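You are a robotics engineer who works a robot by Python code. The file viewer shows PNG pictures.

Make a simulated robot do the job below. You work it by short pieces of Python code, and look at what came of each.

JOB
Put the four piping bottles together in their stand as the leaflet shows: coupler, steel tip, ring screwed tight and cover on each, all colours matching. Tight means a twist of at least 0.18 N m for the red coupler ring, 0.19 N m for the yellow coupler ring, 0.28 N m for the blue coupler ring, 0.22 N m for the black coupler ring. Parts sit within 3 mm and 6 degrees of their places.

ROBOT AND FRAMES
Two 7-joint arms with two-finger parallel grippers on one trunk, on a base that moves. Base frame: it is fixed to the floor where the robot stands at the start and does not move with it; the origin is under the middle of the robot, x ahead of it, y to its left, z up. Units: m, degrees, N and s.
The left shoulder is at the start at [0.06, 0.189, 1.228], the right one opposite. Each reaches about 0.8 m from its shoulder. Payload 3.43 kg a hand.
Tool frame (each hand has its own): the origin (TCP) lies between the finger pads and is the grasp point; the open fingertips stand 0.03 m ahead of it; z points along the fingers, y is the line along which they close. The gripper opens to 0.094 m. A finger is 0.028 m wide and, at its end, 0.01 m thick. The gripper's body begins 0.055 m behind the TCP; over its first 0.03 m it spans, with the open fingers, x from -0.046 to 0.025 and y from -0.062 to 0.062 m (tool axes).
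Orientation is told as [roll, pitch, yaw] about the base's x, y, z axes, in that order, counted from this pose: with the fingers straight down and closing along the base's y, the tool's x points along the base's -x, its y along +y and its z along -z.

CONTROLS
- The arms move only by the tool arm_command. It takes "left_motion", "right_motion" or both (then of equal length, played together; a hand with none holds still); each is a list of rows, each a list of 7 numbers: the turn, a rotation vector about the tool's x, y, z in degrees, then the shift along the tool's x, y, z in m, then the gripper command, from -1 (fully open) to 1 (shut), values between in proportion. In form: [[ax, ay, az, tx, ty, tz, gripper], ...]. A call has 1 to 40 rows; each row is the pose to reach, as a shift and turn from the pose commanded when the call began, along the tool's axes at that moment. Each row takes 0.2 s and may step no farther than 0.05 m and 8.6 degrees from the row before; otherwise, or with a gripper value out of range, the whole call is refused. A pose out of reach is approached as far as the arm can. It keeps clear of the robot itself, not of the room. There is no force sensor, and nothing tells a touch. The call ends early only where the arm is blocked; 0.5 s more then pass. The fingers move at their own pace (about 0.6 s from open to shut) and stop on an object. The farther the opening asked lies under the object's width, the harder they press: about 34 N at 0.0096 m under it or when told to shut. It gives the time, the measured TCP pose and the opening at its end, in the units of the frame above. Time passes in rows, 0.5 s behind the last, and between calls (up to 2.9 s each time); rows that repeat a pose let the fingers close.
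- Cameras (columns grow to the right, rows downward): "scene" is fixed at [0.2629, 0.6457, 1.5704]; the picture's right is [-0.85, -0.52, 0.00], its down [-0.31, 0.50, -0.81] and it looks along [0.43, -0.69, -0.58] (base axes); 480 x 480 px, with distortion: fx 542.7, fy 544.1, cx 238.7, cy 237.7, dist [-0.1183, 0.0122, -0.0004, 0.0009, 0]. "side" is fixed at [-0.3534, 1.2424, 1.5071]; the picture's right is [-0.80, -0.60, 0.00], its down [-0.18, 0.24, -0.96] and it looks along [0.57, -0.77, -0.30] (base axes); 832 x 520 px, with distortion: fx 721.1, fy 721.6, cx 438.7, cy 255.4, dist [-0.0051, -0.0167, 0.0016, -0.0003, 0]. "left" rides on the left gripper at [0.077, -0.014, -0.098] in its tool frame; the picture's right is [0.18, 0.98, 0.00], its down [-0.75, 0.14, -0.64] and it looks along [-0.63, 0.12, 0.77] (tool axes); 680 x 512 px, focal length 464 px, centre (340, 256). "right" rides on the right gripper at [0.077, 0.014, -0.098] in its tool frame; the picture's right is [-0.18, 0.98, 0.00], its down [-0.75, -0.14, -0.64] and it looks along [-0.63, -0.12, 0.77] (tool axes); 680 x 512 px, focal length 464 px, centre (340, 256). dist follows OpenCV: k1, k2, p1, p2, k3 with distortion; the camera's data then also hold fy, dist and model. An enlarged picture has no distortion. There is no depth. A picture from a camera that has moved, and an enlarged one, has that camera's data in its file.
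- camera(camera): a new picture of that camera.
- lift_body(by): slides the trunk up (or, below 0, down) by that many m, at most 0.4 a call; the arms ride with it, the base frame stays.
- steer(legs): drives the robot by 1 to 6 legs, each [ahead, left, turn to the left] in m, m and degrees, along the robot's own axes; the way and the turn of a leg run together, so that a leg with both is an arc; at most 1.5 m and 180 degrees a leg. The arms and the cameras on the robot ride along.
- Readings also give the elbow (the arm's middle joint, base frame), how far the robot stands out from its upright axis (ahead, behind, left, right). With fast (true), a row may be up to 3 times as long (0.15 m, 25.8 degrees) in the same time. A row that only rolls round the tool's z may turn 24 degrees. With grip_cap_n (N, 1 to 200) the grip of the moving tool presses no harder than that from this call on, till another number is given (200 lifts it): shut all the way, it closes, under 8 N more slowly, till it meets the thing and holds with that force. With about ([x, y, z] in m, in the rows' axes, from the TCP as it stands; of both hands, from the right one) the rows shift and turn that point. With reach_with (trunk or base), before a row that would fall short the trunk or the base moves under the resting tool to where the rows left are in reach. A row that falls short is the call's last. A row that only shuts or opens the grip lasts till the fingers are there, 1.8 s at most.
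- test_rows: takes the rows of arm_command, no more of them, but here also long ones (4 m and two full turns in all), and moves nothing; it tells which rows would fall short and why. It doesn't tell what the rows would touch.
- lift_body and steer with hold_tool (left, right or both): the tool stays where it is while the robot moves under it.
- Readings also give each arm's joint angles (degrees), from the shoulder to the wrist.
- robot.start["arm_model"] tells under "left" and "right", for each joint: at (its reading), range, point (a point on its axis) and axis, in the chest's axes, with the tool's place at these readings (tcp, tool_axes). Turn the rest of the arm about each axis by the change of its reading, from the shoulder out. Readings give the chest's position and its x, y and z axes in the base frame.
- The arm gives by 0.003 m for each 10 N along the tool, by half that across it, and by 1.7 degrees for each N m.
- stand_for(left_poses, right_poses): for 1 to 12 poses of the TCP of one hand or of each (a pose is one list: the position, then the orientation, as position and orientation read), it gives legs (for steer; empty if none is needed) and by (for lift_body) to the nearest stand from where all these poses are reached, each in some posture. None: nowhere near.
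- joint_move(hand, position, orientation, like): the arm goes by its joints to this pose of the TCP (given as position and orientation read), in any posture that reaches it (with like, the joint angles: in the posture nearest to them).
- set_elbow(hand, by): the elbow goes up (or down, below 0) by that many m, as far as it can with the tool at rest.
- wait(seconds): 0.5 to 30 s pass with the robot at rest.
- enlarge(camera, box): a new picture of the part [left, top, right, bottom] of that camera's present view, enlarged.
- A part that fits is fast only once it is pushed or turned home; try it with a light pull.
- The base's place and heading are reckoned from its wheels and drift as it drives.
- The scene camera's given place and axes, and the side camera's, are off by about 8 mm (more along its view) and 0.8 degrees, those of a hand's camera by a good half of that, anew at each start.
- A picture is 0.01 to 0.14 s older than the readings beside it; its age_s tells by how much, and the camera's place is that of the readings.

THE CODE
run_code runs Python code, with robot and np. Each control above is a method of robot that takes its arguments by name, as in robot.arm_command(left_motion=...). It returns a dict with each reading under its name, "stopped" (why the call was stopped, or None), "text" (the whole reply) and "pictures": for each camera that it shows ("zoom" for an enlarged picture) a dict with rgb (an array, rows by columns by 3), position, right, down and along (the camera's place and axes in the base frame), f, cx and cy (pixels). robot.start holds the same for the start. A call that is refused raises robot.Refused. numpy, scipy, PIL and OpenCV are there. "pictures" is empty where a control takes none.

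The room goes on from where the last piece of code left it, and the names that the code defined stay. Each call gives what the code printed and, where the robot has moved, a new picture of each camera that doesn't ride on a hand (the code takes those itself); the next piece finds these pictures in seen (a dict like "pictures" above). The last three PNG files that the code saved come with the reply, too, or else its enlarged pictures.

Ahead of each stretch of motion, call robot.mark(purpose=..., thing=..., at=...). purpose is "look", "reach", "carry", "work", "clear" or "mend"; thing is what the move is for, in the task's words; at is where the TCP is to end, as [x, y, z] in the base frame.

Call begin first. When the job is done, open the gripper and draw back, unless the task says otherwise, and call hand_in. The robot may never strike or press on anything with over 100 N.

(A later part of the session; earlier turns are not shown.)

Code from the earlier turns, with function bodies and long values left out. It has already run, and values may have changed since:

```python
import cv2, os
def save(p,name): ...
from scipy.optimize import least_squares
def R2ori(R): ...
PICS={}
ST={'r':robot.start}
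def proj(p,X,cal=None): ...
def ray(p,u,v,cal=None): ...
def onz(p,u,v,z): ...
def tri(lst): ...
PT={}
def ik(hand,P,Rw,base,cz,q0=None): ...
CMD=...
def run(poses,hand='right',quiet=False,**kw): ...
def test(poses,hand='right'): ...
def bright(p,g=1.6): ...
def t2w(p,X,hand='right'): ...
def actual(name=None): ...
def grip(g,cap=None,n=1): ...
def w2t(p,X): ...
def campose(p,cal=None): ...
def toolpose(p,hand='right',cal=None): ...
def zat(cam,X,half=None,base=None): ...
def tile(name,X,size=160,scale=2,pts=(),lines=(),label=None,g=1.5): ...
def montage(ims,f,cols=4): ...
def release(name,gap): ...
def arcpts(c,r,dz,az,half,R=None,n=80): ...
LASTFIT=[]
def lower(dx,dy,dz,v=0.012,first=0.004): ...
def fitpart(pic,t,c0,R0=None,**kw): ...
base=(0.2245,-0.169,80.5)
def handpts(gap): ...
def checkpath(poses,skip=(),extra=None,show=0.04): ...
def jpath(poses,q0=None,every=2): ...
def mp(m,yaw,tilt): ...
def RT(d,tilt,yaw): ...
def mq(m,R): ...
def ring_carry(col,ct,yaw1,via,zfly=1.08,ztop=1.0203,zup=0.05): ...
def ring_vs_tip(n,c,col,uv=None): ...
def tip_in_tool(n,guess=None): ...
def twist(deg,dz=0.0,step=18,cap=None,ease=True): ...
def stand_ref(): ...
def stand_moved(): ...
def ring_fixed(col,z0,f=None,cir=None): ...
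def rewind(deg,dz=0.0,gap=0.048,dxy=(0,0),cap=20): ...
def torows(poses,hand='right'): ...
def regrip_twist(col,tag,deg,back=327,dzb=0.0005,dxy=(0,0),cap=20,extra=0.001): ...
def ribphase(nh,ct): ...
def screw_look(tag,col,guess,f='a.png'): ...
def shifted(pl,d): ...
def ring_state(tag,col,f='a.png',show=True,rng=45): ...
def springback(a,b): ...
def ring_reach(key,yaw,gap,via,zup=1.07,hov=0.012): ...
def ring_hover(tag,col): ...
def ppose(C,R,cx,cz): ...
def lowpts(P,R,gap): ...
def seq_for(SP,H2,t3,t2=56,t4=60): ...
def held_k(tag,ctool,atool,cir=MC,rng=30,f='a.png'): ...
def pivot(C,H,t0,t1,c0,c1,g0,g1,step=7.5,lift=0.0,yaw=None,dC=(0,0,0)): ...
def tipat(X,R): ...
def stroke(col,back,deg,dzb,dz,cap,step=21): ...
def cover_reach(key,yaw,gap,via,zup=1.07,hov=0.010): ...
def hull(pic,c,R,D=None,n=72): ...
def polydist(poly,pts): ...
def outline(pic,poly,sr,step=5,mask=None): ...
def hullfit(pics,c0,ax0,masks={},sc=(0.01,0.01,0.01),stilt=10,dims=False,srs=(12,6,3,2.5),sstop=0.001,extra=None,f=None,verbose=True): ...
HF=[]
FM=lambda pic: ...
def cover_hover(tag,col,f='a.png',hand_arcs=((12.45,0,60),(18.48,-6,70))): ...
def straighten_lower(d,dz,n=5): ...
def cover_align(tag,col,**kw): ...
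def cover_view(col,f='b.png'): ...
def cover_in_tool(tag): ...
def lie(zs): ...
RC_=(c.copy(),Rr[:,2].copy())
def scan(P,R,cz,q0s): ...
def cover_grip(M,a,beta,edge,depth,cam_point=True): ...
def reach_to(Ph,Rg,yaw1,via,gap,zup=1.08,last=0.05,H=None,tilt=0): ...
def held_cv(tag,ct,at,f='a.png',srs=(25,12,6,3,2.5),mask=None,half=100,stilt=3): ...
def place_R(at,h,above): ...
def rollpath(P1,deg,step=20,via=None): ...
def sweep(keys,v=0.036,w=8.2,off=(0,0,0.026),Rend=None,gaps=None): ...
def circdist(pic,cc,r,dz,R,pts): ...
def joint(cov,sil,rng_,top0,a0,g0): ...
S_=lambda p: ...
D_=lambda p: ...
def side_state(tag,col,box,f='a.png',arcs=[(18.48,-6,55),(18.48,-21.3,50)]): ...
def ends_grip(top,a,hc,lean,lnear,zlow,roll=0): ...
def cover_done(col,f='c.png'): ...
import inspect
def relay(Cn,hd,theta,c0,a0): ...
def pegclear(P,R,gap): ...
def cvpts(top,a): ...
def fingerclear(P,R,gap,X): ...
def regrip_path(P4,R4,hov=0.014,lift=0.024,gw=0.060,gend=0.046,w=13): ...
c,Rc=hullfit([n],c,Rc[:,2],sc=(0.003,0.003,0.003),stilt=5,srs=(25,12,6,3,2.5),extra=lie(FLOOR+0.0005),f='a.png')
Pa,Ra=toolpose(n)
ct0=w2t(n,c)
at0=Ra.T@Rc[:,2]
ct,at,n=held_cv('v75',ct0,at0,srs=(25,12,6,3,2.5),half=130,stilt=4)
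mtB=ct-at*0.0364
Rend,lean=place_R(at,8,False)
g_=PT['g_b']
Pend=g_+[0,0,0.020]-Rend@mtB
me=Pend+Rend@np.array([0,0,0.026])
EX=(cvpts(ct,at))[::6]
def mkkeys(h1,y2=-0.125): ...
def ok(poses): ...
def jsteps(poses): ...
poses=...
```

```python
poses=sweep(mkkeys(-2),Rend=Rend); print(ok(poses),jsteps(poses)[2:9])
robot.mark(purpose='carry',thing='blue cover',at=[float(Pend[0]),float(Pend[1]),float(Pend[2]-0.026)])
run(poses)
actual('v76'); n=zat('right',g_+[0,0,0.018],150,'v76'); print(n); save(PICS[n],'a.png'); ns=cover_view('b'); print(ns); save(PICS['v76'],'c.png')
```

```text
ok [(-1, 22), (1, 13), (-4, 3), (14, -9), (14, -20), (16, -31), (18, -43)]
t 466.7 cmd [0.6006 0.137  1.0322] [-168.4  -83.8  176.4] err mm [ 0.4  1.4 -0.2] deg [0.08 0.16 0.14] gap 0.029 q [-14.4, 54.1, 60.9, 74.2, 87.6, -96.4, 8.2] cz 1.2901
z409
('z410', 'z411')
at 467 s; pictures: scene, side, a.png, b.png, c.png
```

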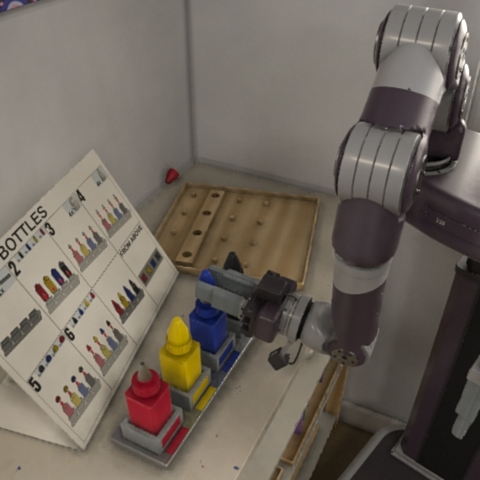

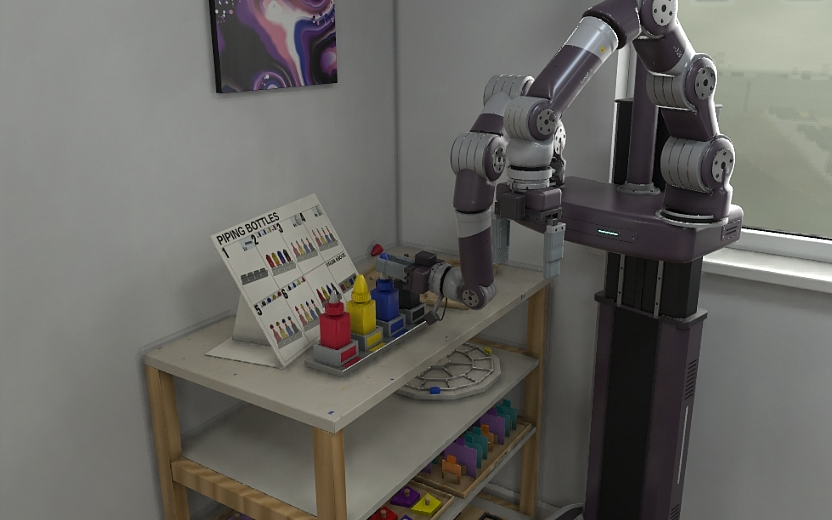

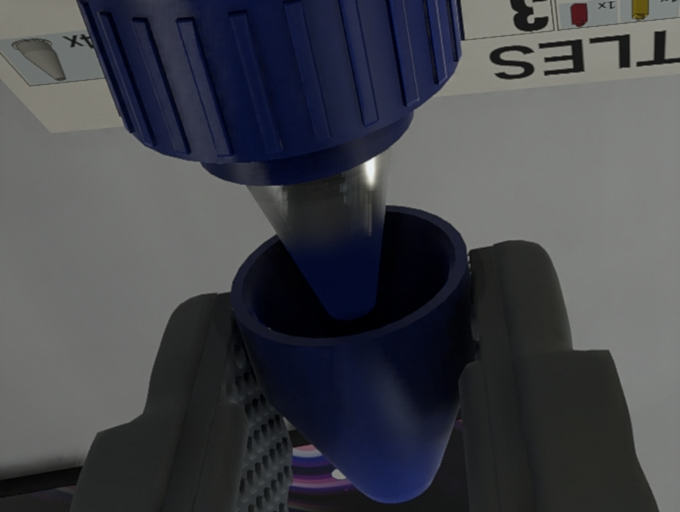

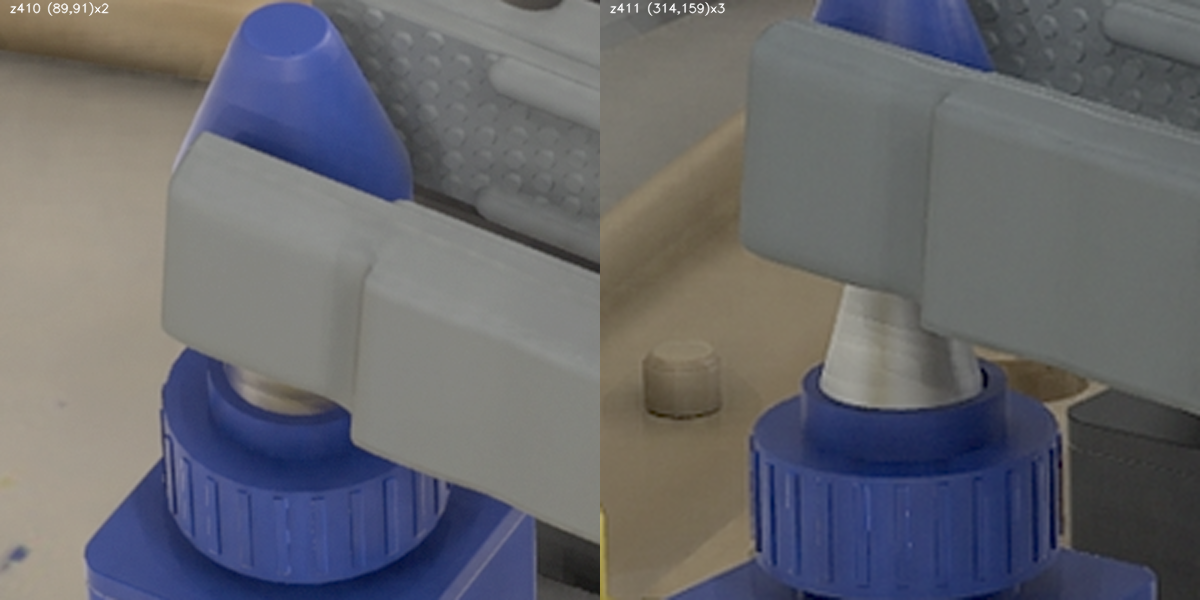

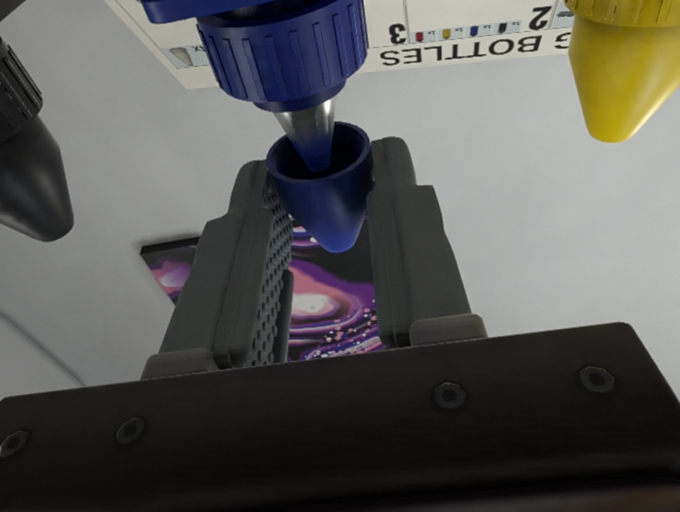

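```python
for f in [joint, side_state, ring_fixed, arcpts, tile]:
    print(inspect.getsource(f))
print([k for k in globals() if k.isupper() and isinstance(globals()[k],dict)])
im=bright(PICS['z409'],2.0); save(cv2.resize(im[0:400,60:500],None,fx=2.5,fy=2.5,interpolation=cv2.INTER_CUBIC),'a.png')
```

```text
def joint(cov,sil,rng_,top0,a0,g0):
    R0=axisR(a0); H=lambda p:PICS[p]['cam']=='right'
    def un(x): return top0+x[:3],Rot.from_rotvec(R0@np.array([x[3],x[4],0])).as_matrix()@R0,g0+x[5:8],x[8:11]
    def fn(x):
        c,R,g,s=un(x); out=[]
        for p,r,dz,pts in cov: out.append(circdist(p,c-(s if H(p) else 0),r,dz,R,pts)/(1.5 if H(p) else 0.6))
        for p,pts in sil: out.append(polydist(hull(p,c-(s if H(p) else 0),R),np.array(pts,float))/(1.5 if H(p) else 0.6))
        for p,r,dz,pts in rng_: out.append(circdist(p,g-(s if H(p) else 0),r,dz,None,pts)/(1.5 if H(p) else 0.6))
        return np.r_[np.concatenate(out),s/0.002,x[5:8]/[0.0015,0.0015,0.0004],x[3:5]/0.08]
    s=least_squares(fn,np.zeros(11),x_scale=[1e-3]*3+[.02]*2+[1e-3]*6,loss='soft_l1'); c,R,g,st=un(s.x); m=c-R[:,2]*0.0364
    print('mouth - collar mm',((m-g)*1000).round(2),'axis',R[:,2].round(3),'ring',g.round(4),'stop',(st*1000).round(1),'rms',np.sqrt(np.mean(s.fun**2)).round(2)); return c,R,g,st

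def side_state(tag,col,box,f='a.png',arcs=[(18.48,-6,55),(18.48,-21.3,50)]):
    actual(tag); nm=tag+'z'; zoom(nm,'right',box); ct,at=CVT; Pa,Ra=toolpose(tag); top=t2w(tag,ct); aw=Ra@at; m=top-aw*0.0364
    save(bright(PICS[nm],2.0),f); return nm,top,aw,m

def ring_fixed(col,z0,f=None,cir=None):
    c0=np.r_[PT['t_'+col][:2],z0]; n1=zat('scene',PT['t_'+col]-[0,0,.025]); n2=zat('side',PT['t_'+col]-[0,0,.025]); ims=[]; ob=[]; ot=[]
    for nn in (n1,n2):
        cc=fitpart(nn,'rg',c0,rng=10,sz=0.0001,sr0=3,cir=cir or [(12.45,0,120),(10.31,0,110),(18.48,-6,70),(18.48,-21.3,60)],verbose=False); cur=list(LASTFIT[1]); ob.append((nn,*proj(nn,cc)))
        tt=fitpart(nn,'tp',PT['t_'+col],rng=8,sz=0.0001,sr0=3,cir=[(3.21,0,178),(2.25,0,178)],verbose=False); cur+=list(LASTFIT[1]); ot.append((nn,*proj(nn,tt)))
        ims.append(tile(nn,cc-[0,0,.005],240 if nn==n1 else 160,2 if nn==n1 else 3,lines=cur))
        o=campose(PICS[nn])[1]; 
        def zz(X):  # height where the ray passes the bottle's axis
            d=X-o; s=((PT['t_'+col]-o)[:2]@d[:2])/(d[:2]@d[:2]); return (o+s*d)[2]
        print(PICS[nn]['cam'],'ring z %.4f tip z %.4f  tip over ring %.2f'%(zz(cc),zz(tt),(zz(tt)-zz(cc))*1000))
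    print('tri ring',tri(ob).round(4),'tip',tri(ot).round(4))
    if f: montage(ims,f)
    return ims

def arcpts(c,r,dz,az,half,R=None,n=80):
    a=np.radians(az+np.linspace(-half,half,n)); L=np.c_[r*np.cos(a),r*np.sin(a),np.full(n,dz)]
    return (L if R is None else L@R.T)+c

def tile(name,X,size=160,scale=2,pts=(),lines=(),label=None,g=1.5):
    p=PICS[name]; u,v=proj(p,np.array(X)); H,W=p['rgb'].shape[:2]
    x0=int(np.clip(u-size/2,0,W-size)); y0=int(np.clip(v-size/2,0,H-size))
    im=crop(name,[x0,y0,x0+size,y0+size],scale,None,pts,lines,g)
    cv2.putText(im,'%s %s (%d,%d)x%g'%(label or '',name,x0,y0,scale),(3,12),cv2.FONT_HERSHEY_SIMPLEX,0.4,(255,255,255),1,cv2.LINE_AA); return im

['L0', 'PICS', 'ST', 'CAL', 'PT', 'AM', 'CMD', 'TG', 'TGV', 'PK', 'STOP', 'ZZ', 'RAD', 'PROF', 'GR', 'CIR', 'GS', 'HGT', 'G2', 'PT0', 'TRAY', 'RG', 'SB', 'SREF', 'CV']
at 467 s; pictures: a.png
```

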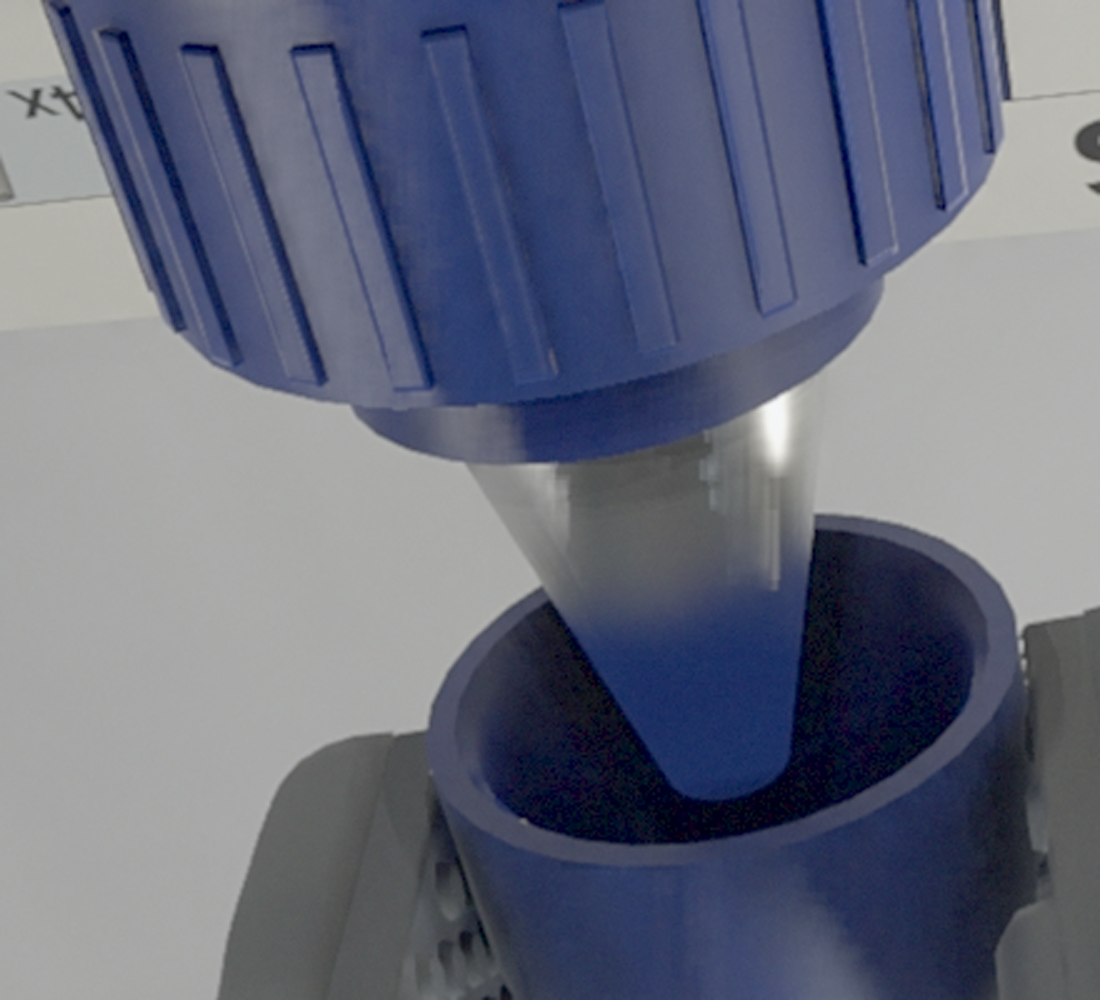

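```python
cv_=lambda L:[((x+.5)/2.5-.5+60,(y+.5)/2.5-.5) for x,y in L]
col_=cv_([(355,412),(380,435),(430,455),(500,464),(560,462),(640,450),(720,427),(790,392),(850,342),(880,298)])
sh_=cv_([(200,350),(250,381),(310,398),(380,407),(450,406),(560,397),(660,375),(760,340),(850,298),(920,248),(970,197),(998,150)])
tp_=cv_([(675,785),(695,797),(720,800),(750,795),(775,780),(790,758)])
mo_=cv_([(428,735),(440,690),(480,635),(540,592),(820,514),(880,518),(950,548),(1000,595),(1018,640),(1010,690),(960,757),(880,808),(780,846),(680,865),(600,865),(520,845),(460,805)])
Pa,Ra=toolpose('z409'); top=t2w('z409',ct); aw=Ra@at; print('top',top,'axis',aw,'mouth',top-aw*0.0364)
def fitring_hand(nm,L,g0):
    s=least_squares(lambda x:np.concatenate([circdist(nm,g0+x,r,dz,None,pts) for r,dz,pts in L]),np.zeros(3),x_scale=1e-3); return g0+s.x,np.sqrt(np.mean(s.fun**2))
```

```text
top [0.6253 0.1408 1.0536] axis [ 0.0009 -0.0024  1.    ] mouth [0.6253 0.1409 1.0172]
at 467 s; pictures: none, as the robot has not moved
```

```python
gh,r1=fitring_hand('z409',[(12.45,0,col_),(18.48,-6,sh_),(3.21,24.3,tp_)],g_); gh2,r2=fitring_hand('z409',[(12.45,0,col_),(18.48,-6,sh_)],g_); mh,r3=fitring_hand('z409',[(15.05,0,mo_)],top-aw*0.0364)
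print(gh,r1,gh2,r2,mh,r3); print('mouth-collar',((mh-gh)*1000).round(2),((mh-gh2)*1000).round(2),((top-aw*0.0364-gh)*1000).round(2))
ms={'z410':lambda u,v:(v<(91+130/2)+ (u-(89+205/2))*0.36-5),'z411':lambda u,v:(v<(159+22/3)+(u-(314+190/3))*0.25-3)}
c,Rc=hullfit(['z410','z411'],top-[0,0,0.003],[0,0,1],masks=ms,sc=(0.004,0.004,0.004),stilt=0.5,srs=(12,6,4,3,2.5))
ims=list(HF[0]); ob=[]
for nn in ('z410','z411'):
    cc=fitpart(nn,'rg',g_,rng=6,sz=0.0001,sr0=3,cir=[(18.48,-6,60),(18.48,-21.3,60)],verbose=False); ob.append((nn,*proj(nn,cc))); ims.append(tile(nn,cc-[0,0,.005],230 if nn=='z410' else 153,2 if nn=='z410' else 3.007,lines=list(LASTFIT[1])))
gf=tri(ob); print('ring',gf,'mouth-collar',((c-Rc[:,2]*0.0364-gf)*1000).round(2)); montage(ims,'a.png')
```

```text
[0.6267 0.1401 0.9987] 1.1558916626420883 [0.6281 0.14   0.9994] 0.5607701394741911 [0.6268 0.141  1.0182] 0.8729268399936618
mouth-collar [ 0.06  0.86 19.51] [-1.3   0.97 18.81] [-1.47  0.78 18.56]
top [0.6252 0.1409 1.0526] axis [-0.001 -0.     1.   ] mouth [0.6252 0.1409 1.0162] stop [-0.  0.  0.] {'z410': 0.7, 'z411': 0.48} 
ring [0.6246 0.1405 0.9963] mouth-collar [ 0.61  0.5  19.87]
at 467 s; pictures: a.png
```

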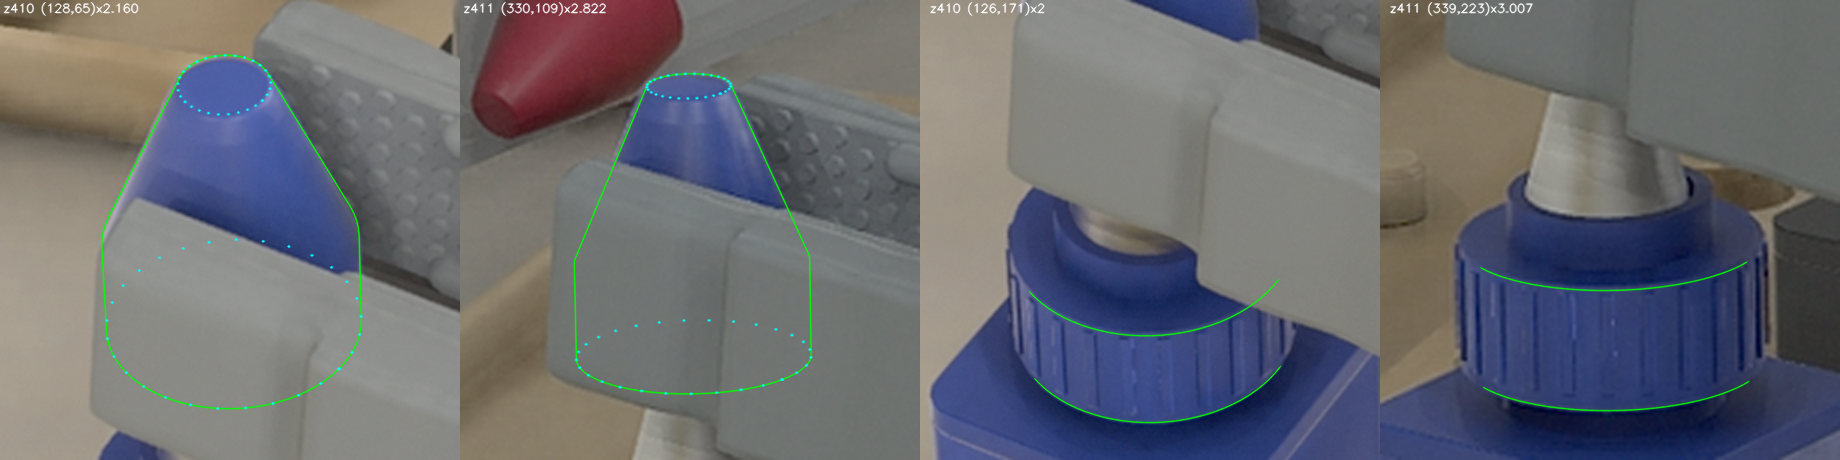

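```python
robot.mark(purpose='work',thing='blue cover',at=[float(x) for x in CMD['right'][0]-[0,0,0.026]])
lower(-0.0003,-0.0007,0.0222,v=0.008,first=0.005)
actual('v77'); n=zat('right',g_+[0,0,0.010],150,'v77'); print(n); save(bright(PICS[n],2.0),'a.png'); ns=cover_view('b'); print(ns)
Pa,Ra=toolpose(n); print(t2w(n,mtB),Ra@at)
```

```text
t 468.1 cmd [0.6003 0.1363 1.01  ] [-168.4  -83.8  176.4] err mm [-0.5  0.9  0.6] deg [0.07 0.16 0.14] gap 0.029 q [-14.5, 59.6, 59.8, 69.8, 87.8, -96.4, 8.1] cz 1.2901
z412
('z413', 'z414')
[0.6245 0.1422 0.9941] [ 0.001  -0.0015  1.    ]
at 468 s; pictures: scene, side, a.png, b.png
```

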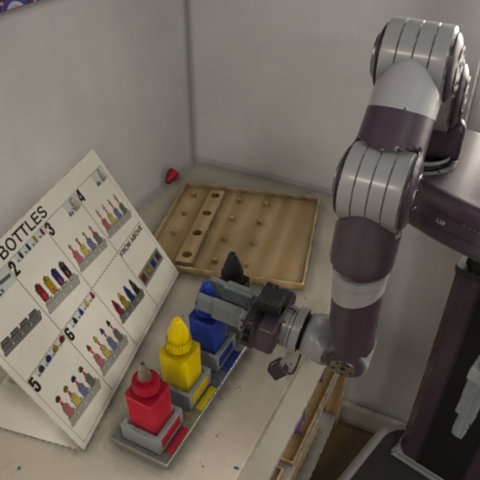

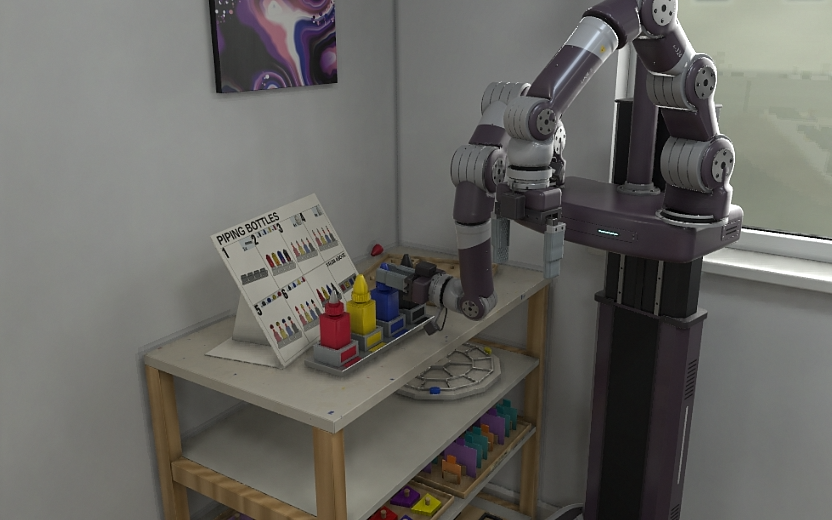

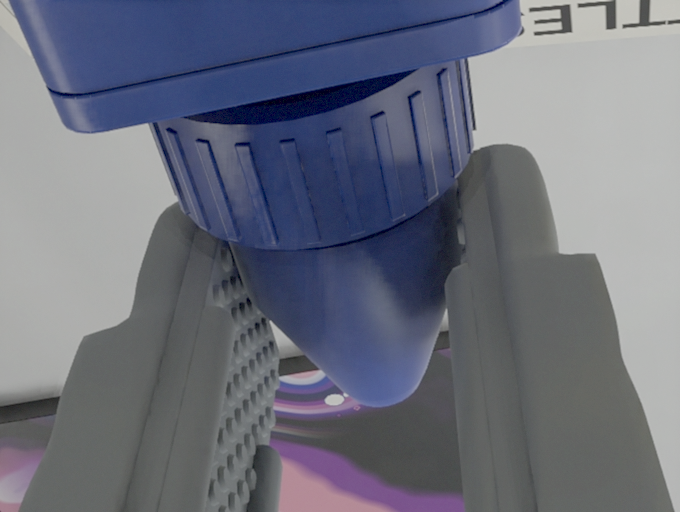

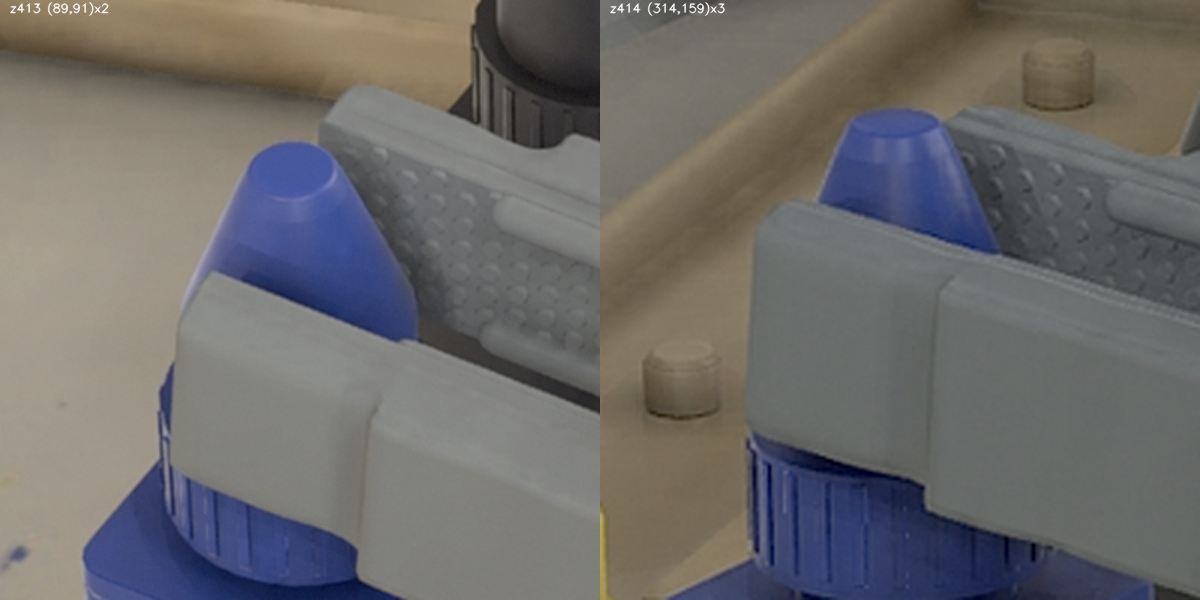

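```python
def held_top(ns,z0,m1,m2,f='a.png',g=None):
    g=g_ if g is None else g
    ms={ns[0]:lambda u,v:(v<m1[1]+(u-m1[0])*0.36-5),ns[1]:lambda u,v:(v<m2[1]+(u-m2[0])*0.25-3)}
    c,Rc=hullfit(list(ns),np.r_[g[:2],z0],[0,0,1],masks=ms,sc=(0.004,0.004,0.004),stilt=0.5,srs=(8,6,4,3,2.5),f=f); return c
c1=held_top(ns,1.031,(89+212/2,91+270/2),(314+205/3,159+200/3))
```

```text
top [0.6244 0.1416 1.0302] axis [ 0.    -0.001  1.   ] mouth [0.6244 0.1416 0.9938] stop [ 0. -0. -0.] {'z413': 0.38, 'z414': 0.47}
at 468 s; pictures: a.png
```

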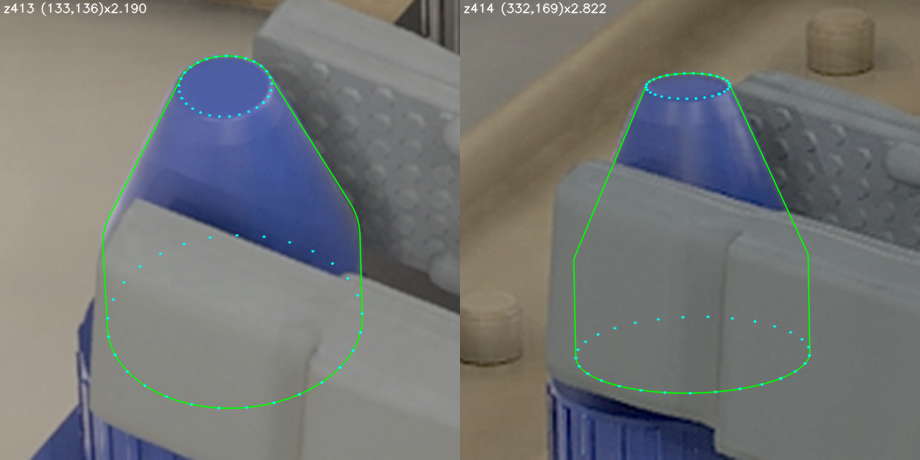

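```python
P,R,g=CMD['right']; P1=P+[0.0002,-0.0008,-0.0080]
run([(P+(P1-P)*s,R,g) for s in (0.3,0.65,0.9,1.0)])
actual('v78'); n=zat('right',g_+[0,0,0.010],150,'v78'); ns=cover_view('b'); c2=held_top(ns,1.027,(89+212/2,91+290/2),(314+205/3,159+222/3)); save(bright(PICS[n],2.0),'c.png')
Pa,Ra=toolpose(n); print(t2w(n,mtB),Ra@at)
```

```text
t 469.0 cmd [0.6005 0.1355 1.002 ] [-168.4  -83.8  176.4] err mm [-2.2  1.1  5.2] deg [ 0.37 -0.75  0.16] gap 0.029 q [-14.3, 61.3, 59.5, 68.3, 87.7, -97.3, 8.3] cz 1.2895
top [0.6238 0.1405 1.0276] axis [-0.    -0.001  1.   ] mouth [0.6238 0.1406 0.9912] stop [ 0.  0. -0.] {'z416': 0.39, 'z417': 0.36} 
[0.6241 0.1409 0.9921] [-0.0131 -0.0077  0.9999]
at 469 s; pictures: scene, side, b.png, a.png, c.png
```

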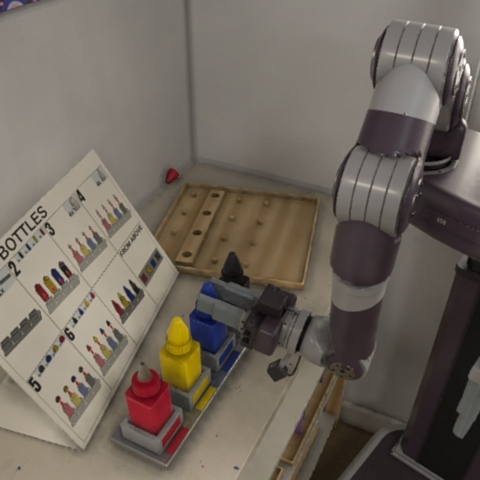

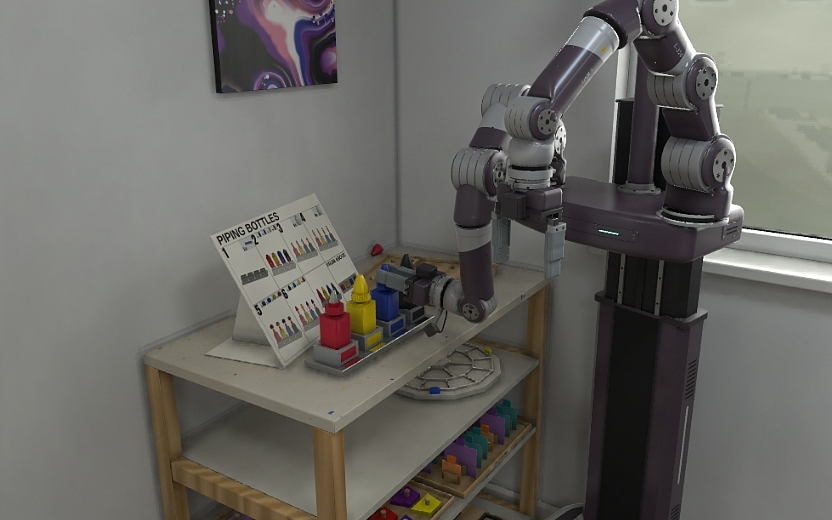

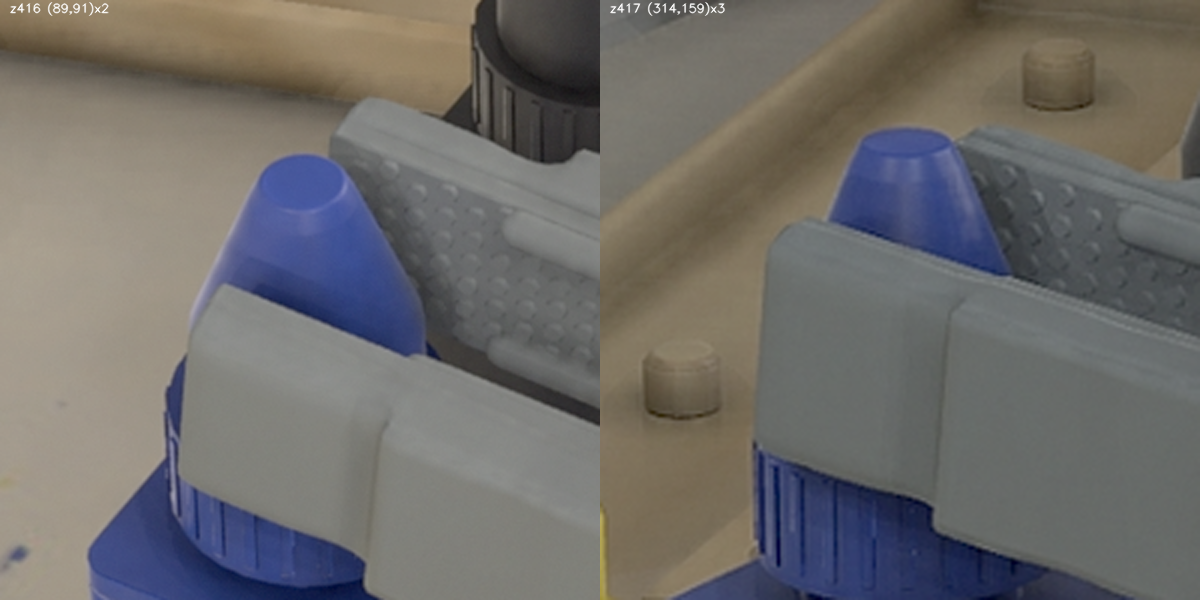

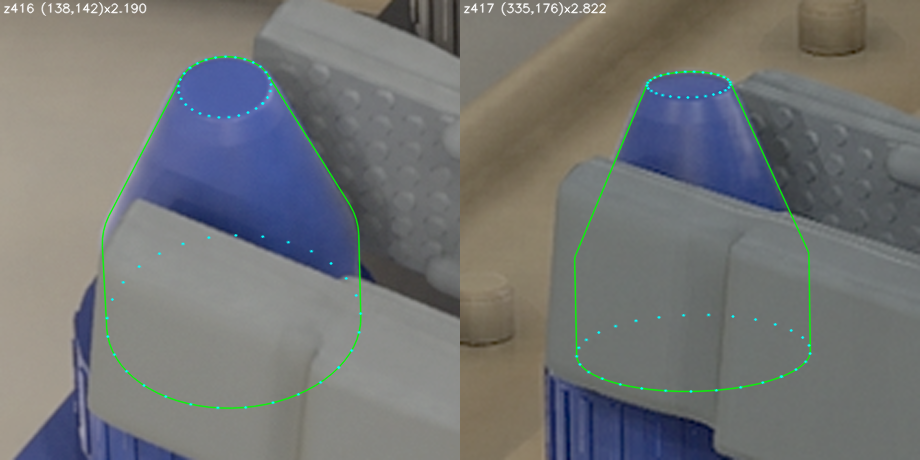

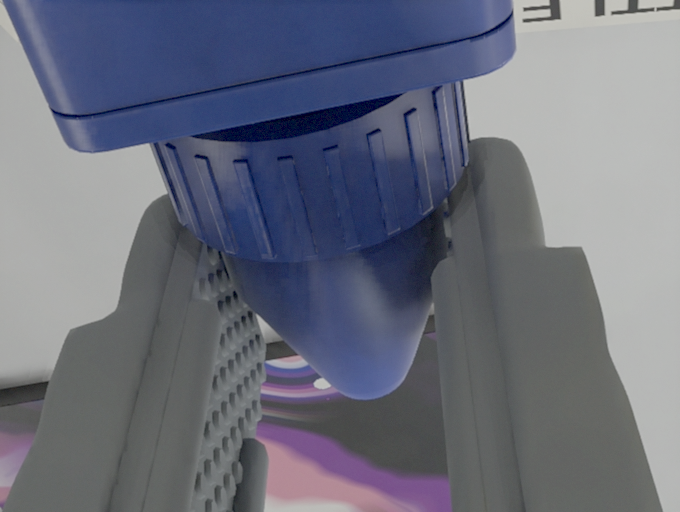

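```python
P,R,g=CMD['right']; P1=P+[0,0,0.0088]
run([(P+(P1-P)*s,R,g) for s in (0.4,0.85,1.0)])
ns2=cover_view('b'); c2=held_top(ns2,1.030,(89+212/2,91+270/2),(314+205/3,159+200/3))
ob=[]
for nn in ns2:
    cc=fitpart(nn,'rg',g_+[0,0,0.002],rng=14,sz=0.0001,sr0=3,cir=[(18.48,-21.3,50)],verbose=False); ob.append((nn,*proj(nn,cc)))
print('ring',tri(ob))
```

```text
t 469.9 cmd [0.6005 0.1355 1.0108] [-168.4  -83.8  176.4] err mm [-1.8  1.1 -0.4] deg [0.18 0.16 0.34] gap 0.029 q [-14.5, 59.3, 60.1, 70.0, 87.7, -96.5, 8.5] cz 1.2892
top [0.6249 0.1405 1.0305] axis [0.001 0.    1.   ] mouth [0.6248 0.1405 0.9941] stop [ 0. -0. -0.] {'z418': 0.41, 'z419': 0.48} 
ring [0.627  0.1409 0.9983]
at 470 s; pictures: scene, side, b.png, a.png
```

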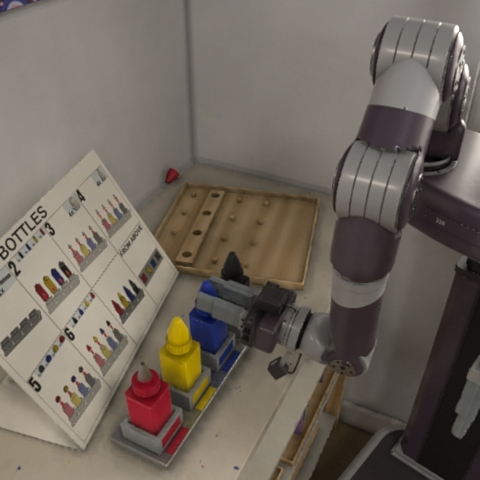

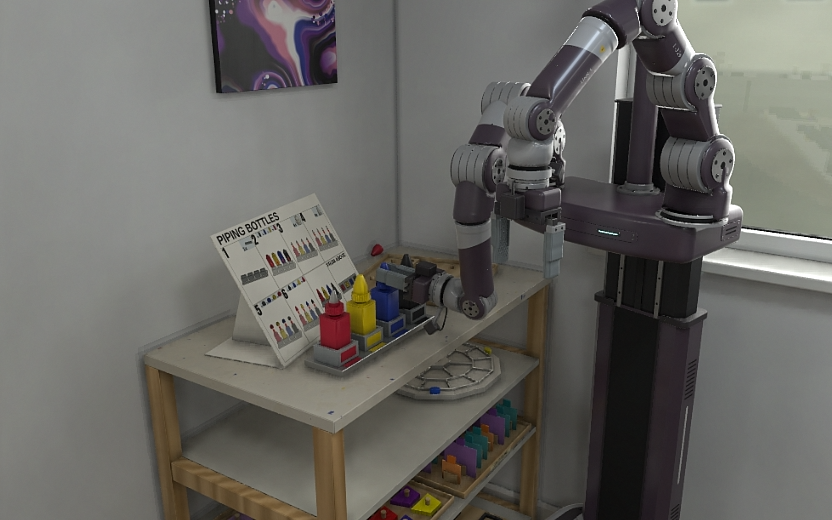

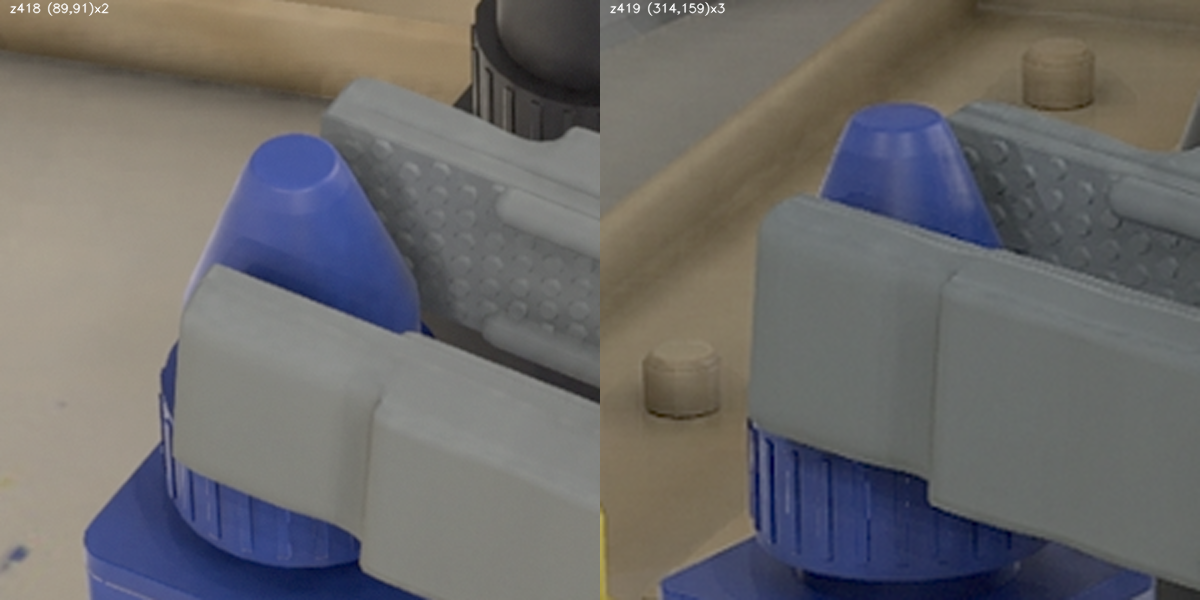

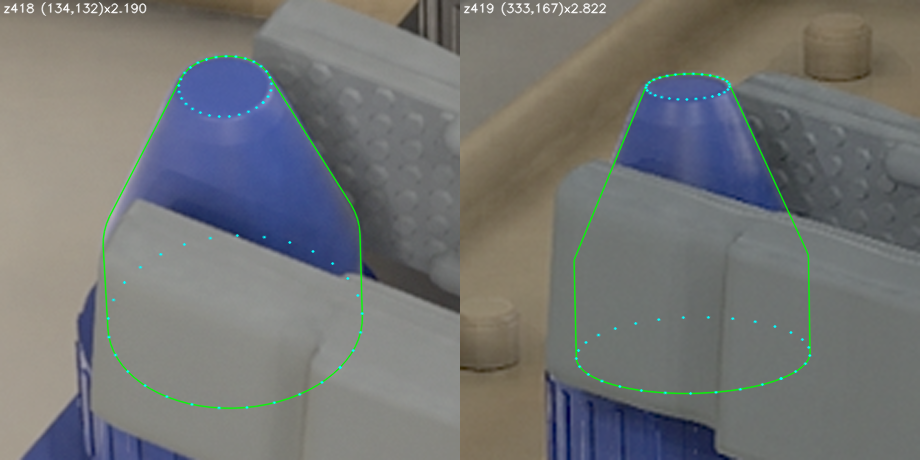

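```python
P,R,g=CMD['right']; P1=P-[0,0,0.0047]
run([(P+(P1-P)*s,R,g) for s in (0.5,0.9,1.0)])
release('blue cover',0.044)
n1=zat('scene',RC_[0]+[0,-0.015,0.005]); n2=zat('side',RC_[0]+[0,-0.015,0.005]); print(n1,n2,RC_)
save(bright(PICS[n1],1.5),'a.png'); save(bright(PICS[n2],1.5),'b.png'); save(bright(PICS['rc1'],1.5),'c.png')
```

```text
t 470.7 cmd [0.6005 0.1355 1.0061] [-168.4  -83.8  176.4] err mm [-1.9  1.3  0.7] deg [ 0.17 -0.04  0.24] gap 0.029 q [-14.5, 60.4, 59.8, 69.1, 87.8, -96.6, 8.4] cz 1.2894
t 471.6 cmd [0.6005 0.1355 1.0061] [-168.4  -83.8  176.4] err mm [-2.4  1.   0. ] deg [-0.09  0.17  0.23] gap 0.0439 q [-14.5, 60.4, 59.7, 69.3, 87.7, -96.4, 8.2] cz 1.2893
z420 z421 (array([ 1.0528, -0.2827,  0.8645]), array([-0.0415,  0.9223, -0.3843]))
at 472 s; pictures: scene, side, a.png, b.png, c.png
```

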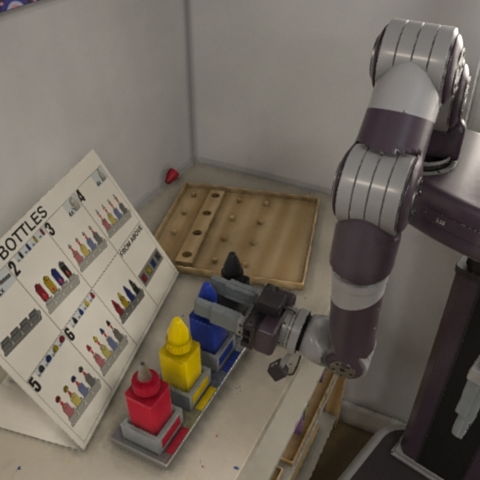

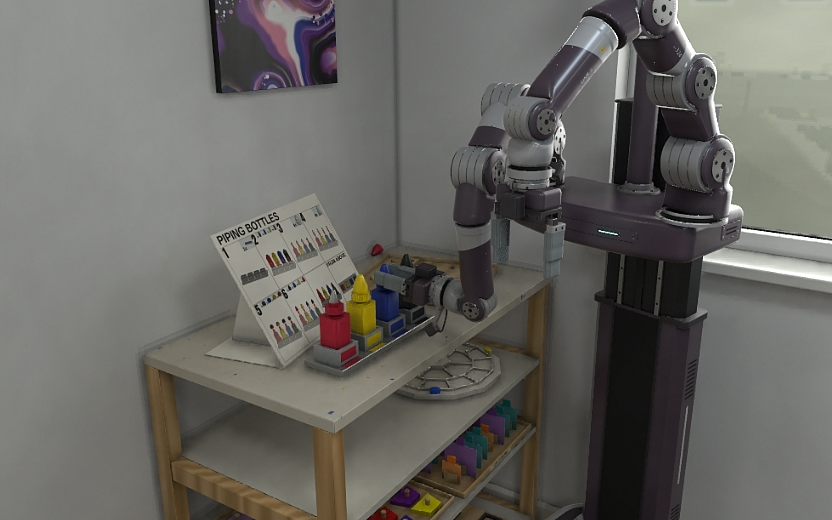

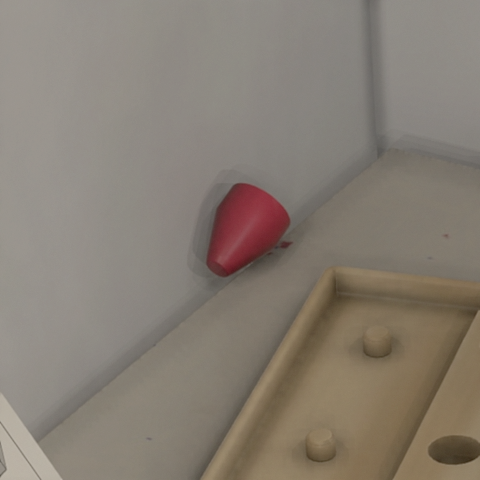

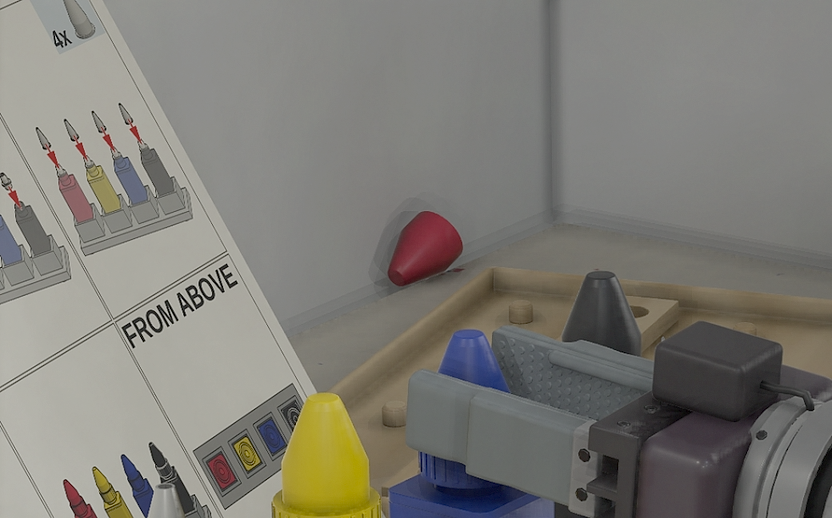

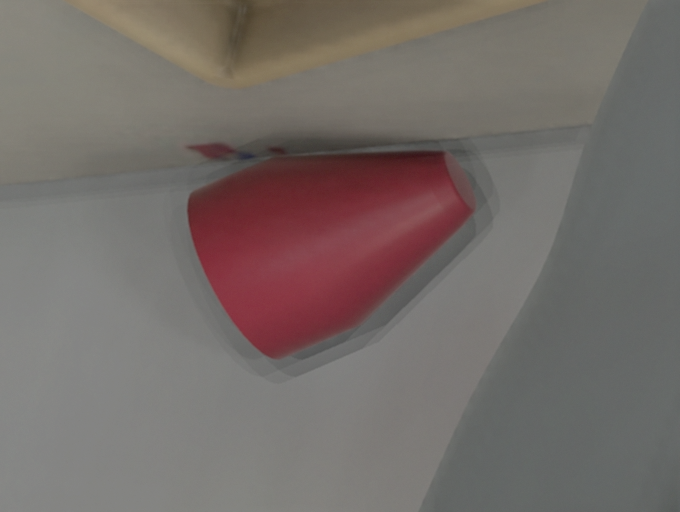

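```python
print('edge scene',[onz('z420',*uv,0.860).round(4) for uv in ((37,441),(150,349),(330,197),(386,150))])
print('edge rc1',[onz('rc1',*uv,0.860).round(4) for uv in ((0,186),(180,169),(460,139),(590,126))], campose(PICS['rc1'])[1])
print('edge side',[onz('z421',*uv,0.860).round(4) for uv in ((290,335),(380,296),(548,225))])
# wall corner line
def plane(p,uv1,uv2):
    o,d1=ray(p,*uv1); o,d2=ray(p,*uv2); n=np.cross(d1,d2); return o,n/np.linalg.norm(n)
c,Rc=hullfit(['z420','z421','rc1'],RC_[0],RC_[1],sc=(0.01,0.01,0.01),stilt=10,srs=(12,6,3,2.5),sstop=0.002,f='a.png')
c,Rc=hullfit(['z420','z421'],RC_[0],RC_[1],sc=(0.01,0.01,0.01),stilt=10,srs=(12,6,3,2.5))
c,Rc=hullfit(['rc1'],RC_[0],RC_[1],sc=(0.01,0.01,0.01),stilt=10,srs=(12,6,3,2.5))
save(cv2.resize(bright(PICS['z420'],1.5)[120:340,160:400],None,fx=4,fy=4,interpolation=cv2.INTER_CUBIC),'b.png')
save(cv2.resize(bright(PICS['z421'],1.5)[170:340,340:600],None,fx=4,fy=4,interpolation=cv2.INTER_CUBIC),'c.png')
```

```text
edge scene [array([ 1.0325, -0.1409,  0.86  ]), array([ 1.0395, -0.22  ,  0.86  ]), array([ 1.0552, -0.3656,  0.86  ]), array([ 1.0604, -0.4156,  0.86  ])]
edge rc1 [array([ 1.0547, -0.3604,  0.86  ]), array([ 1.0521, -0.3291,  0.86  ]), array([ 1.047 , -0.2808,  0.86  ]), array([ 1.0449, -0.2588,  0.86  ])] [ 0.6623 -0.0795  1.087 ]
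edge side [array([ 1.037, -0.189,  0.86 ]), array([ 1.0457, -0.2626,  0.86  ]), array([ 1.0612, -0.4094,  0.86  ])]
top [ 1.0543 -0.2836  0.8633] axis [-0.043  0.922 -0.384] mouth [ 1.0558 -0.3172  0.8773] stop [ 1.1 -0.7 -1. ] {'z420': 0.21, 'z421': 0.28, 'rc1': 0.51} 
top [ 1.0554 -0.2847  0.8624] axis [-0.016  0.911 -0.413] mouth [ 1.056  -0.3179  0.8774] stop [ 0. -0.  0.] {'z420': 0.27, 'z421': 0.25} 
top [ 1.0526 -0.2826  0.8646] axis [-0.041  0.922 -0.385] mouth [ 1.0541 -0.3161  0.8786] stop [ 0. -0.  0.] {'rc1': 0.47}
at 472 s; pictures: a.png, b.png, c.png
```

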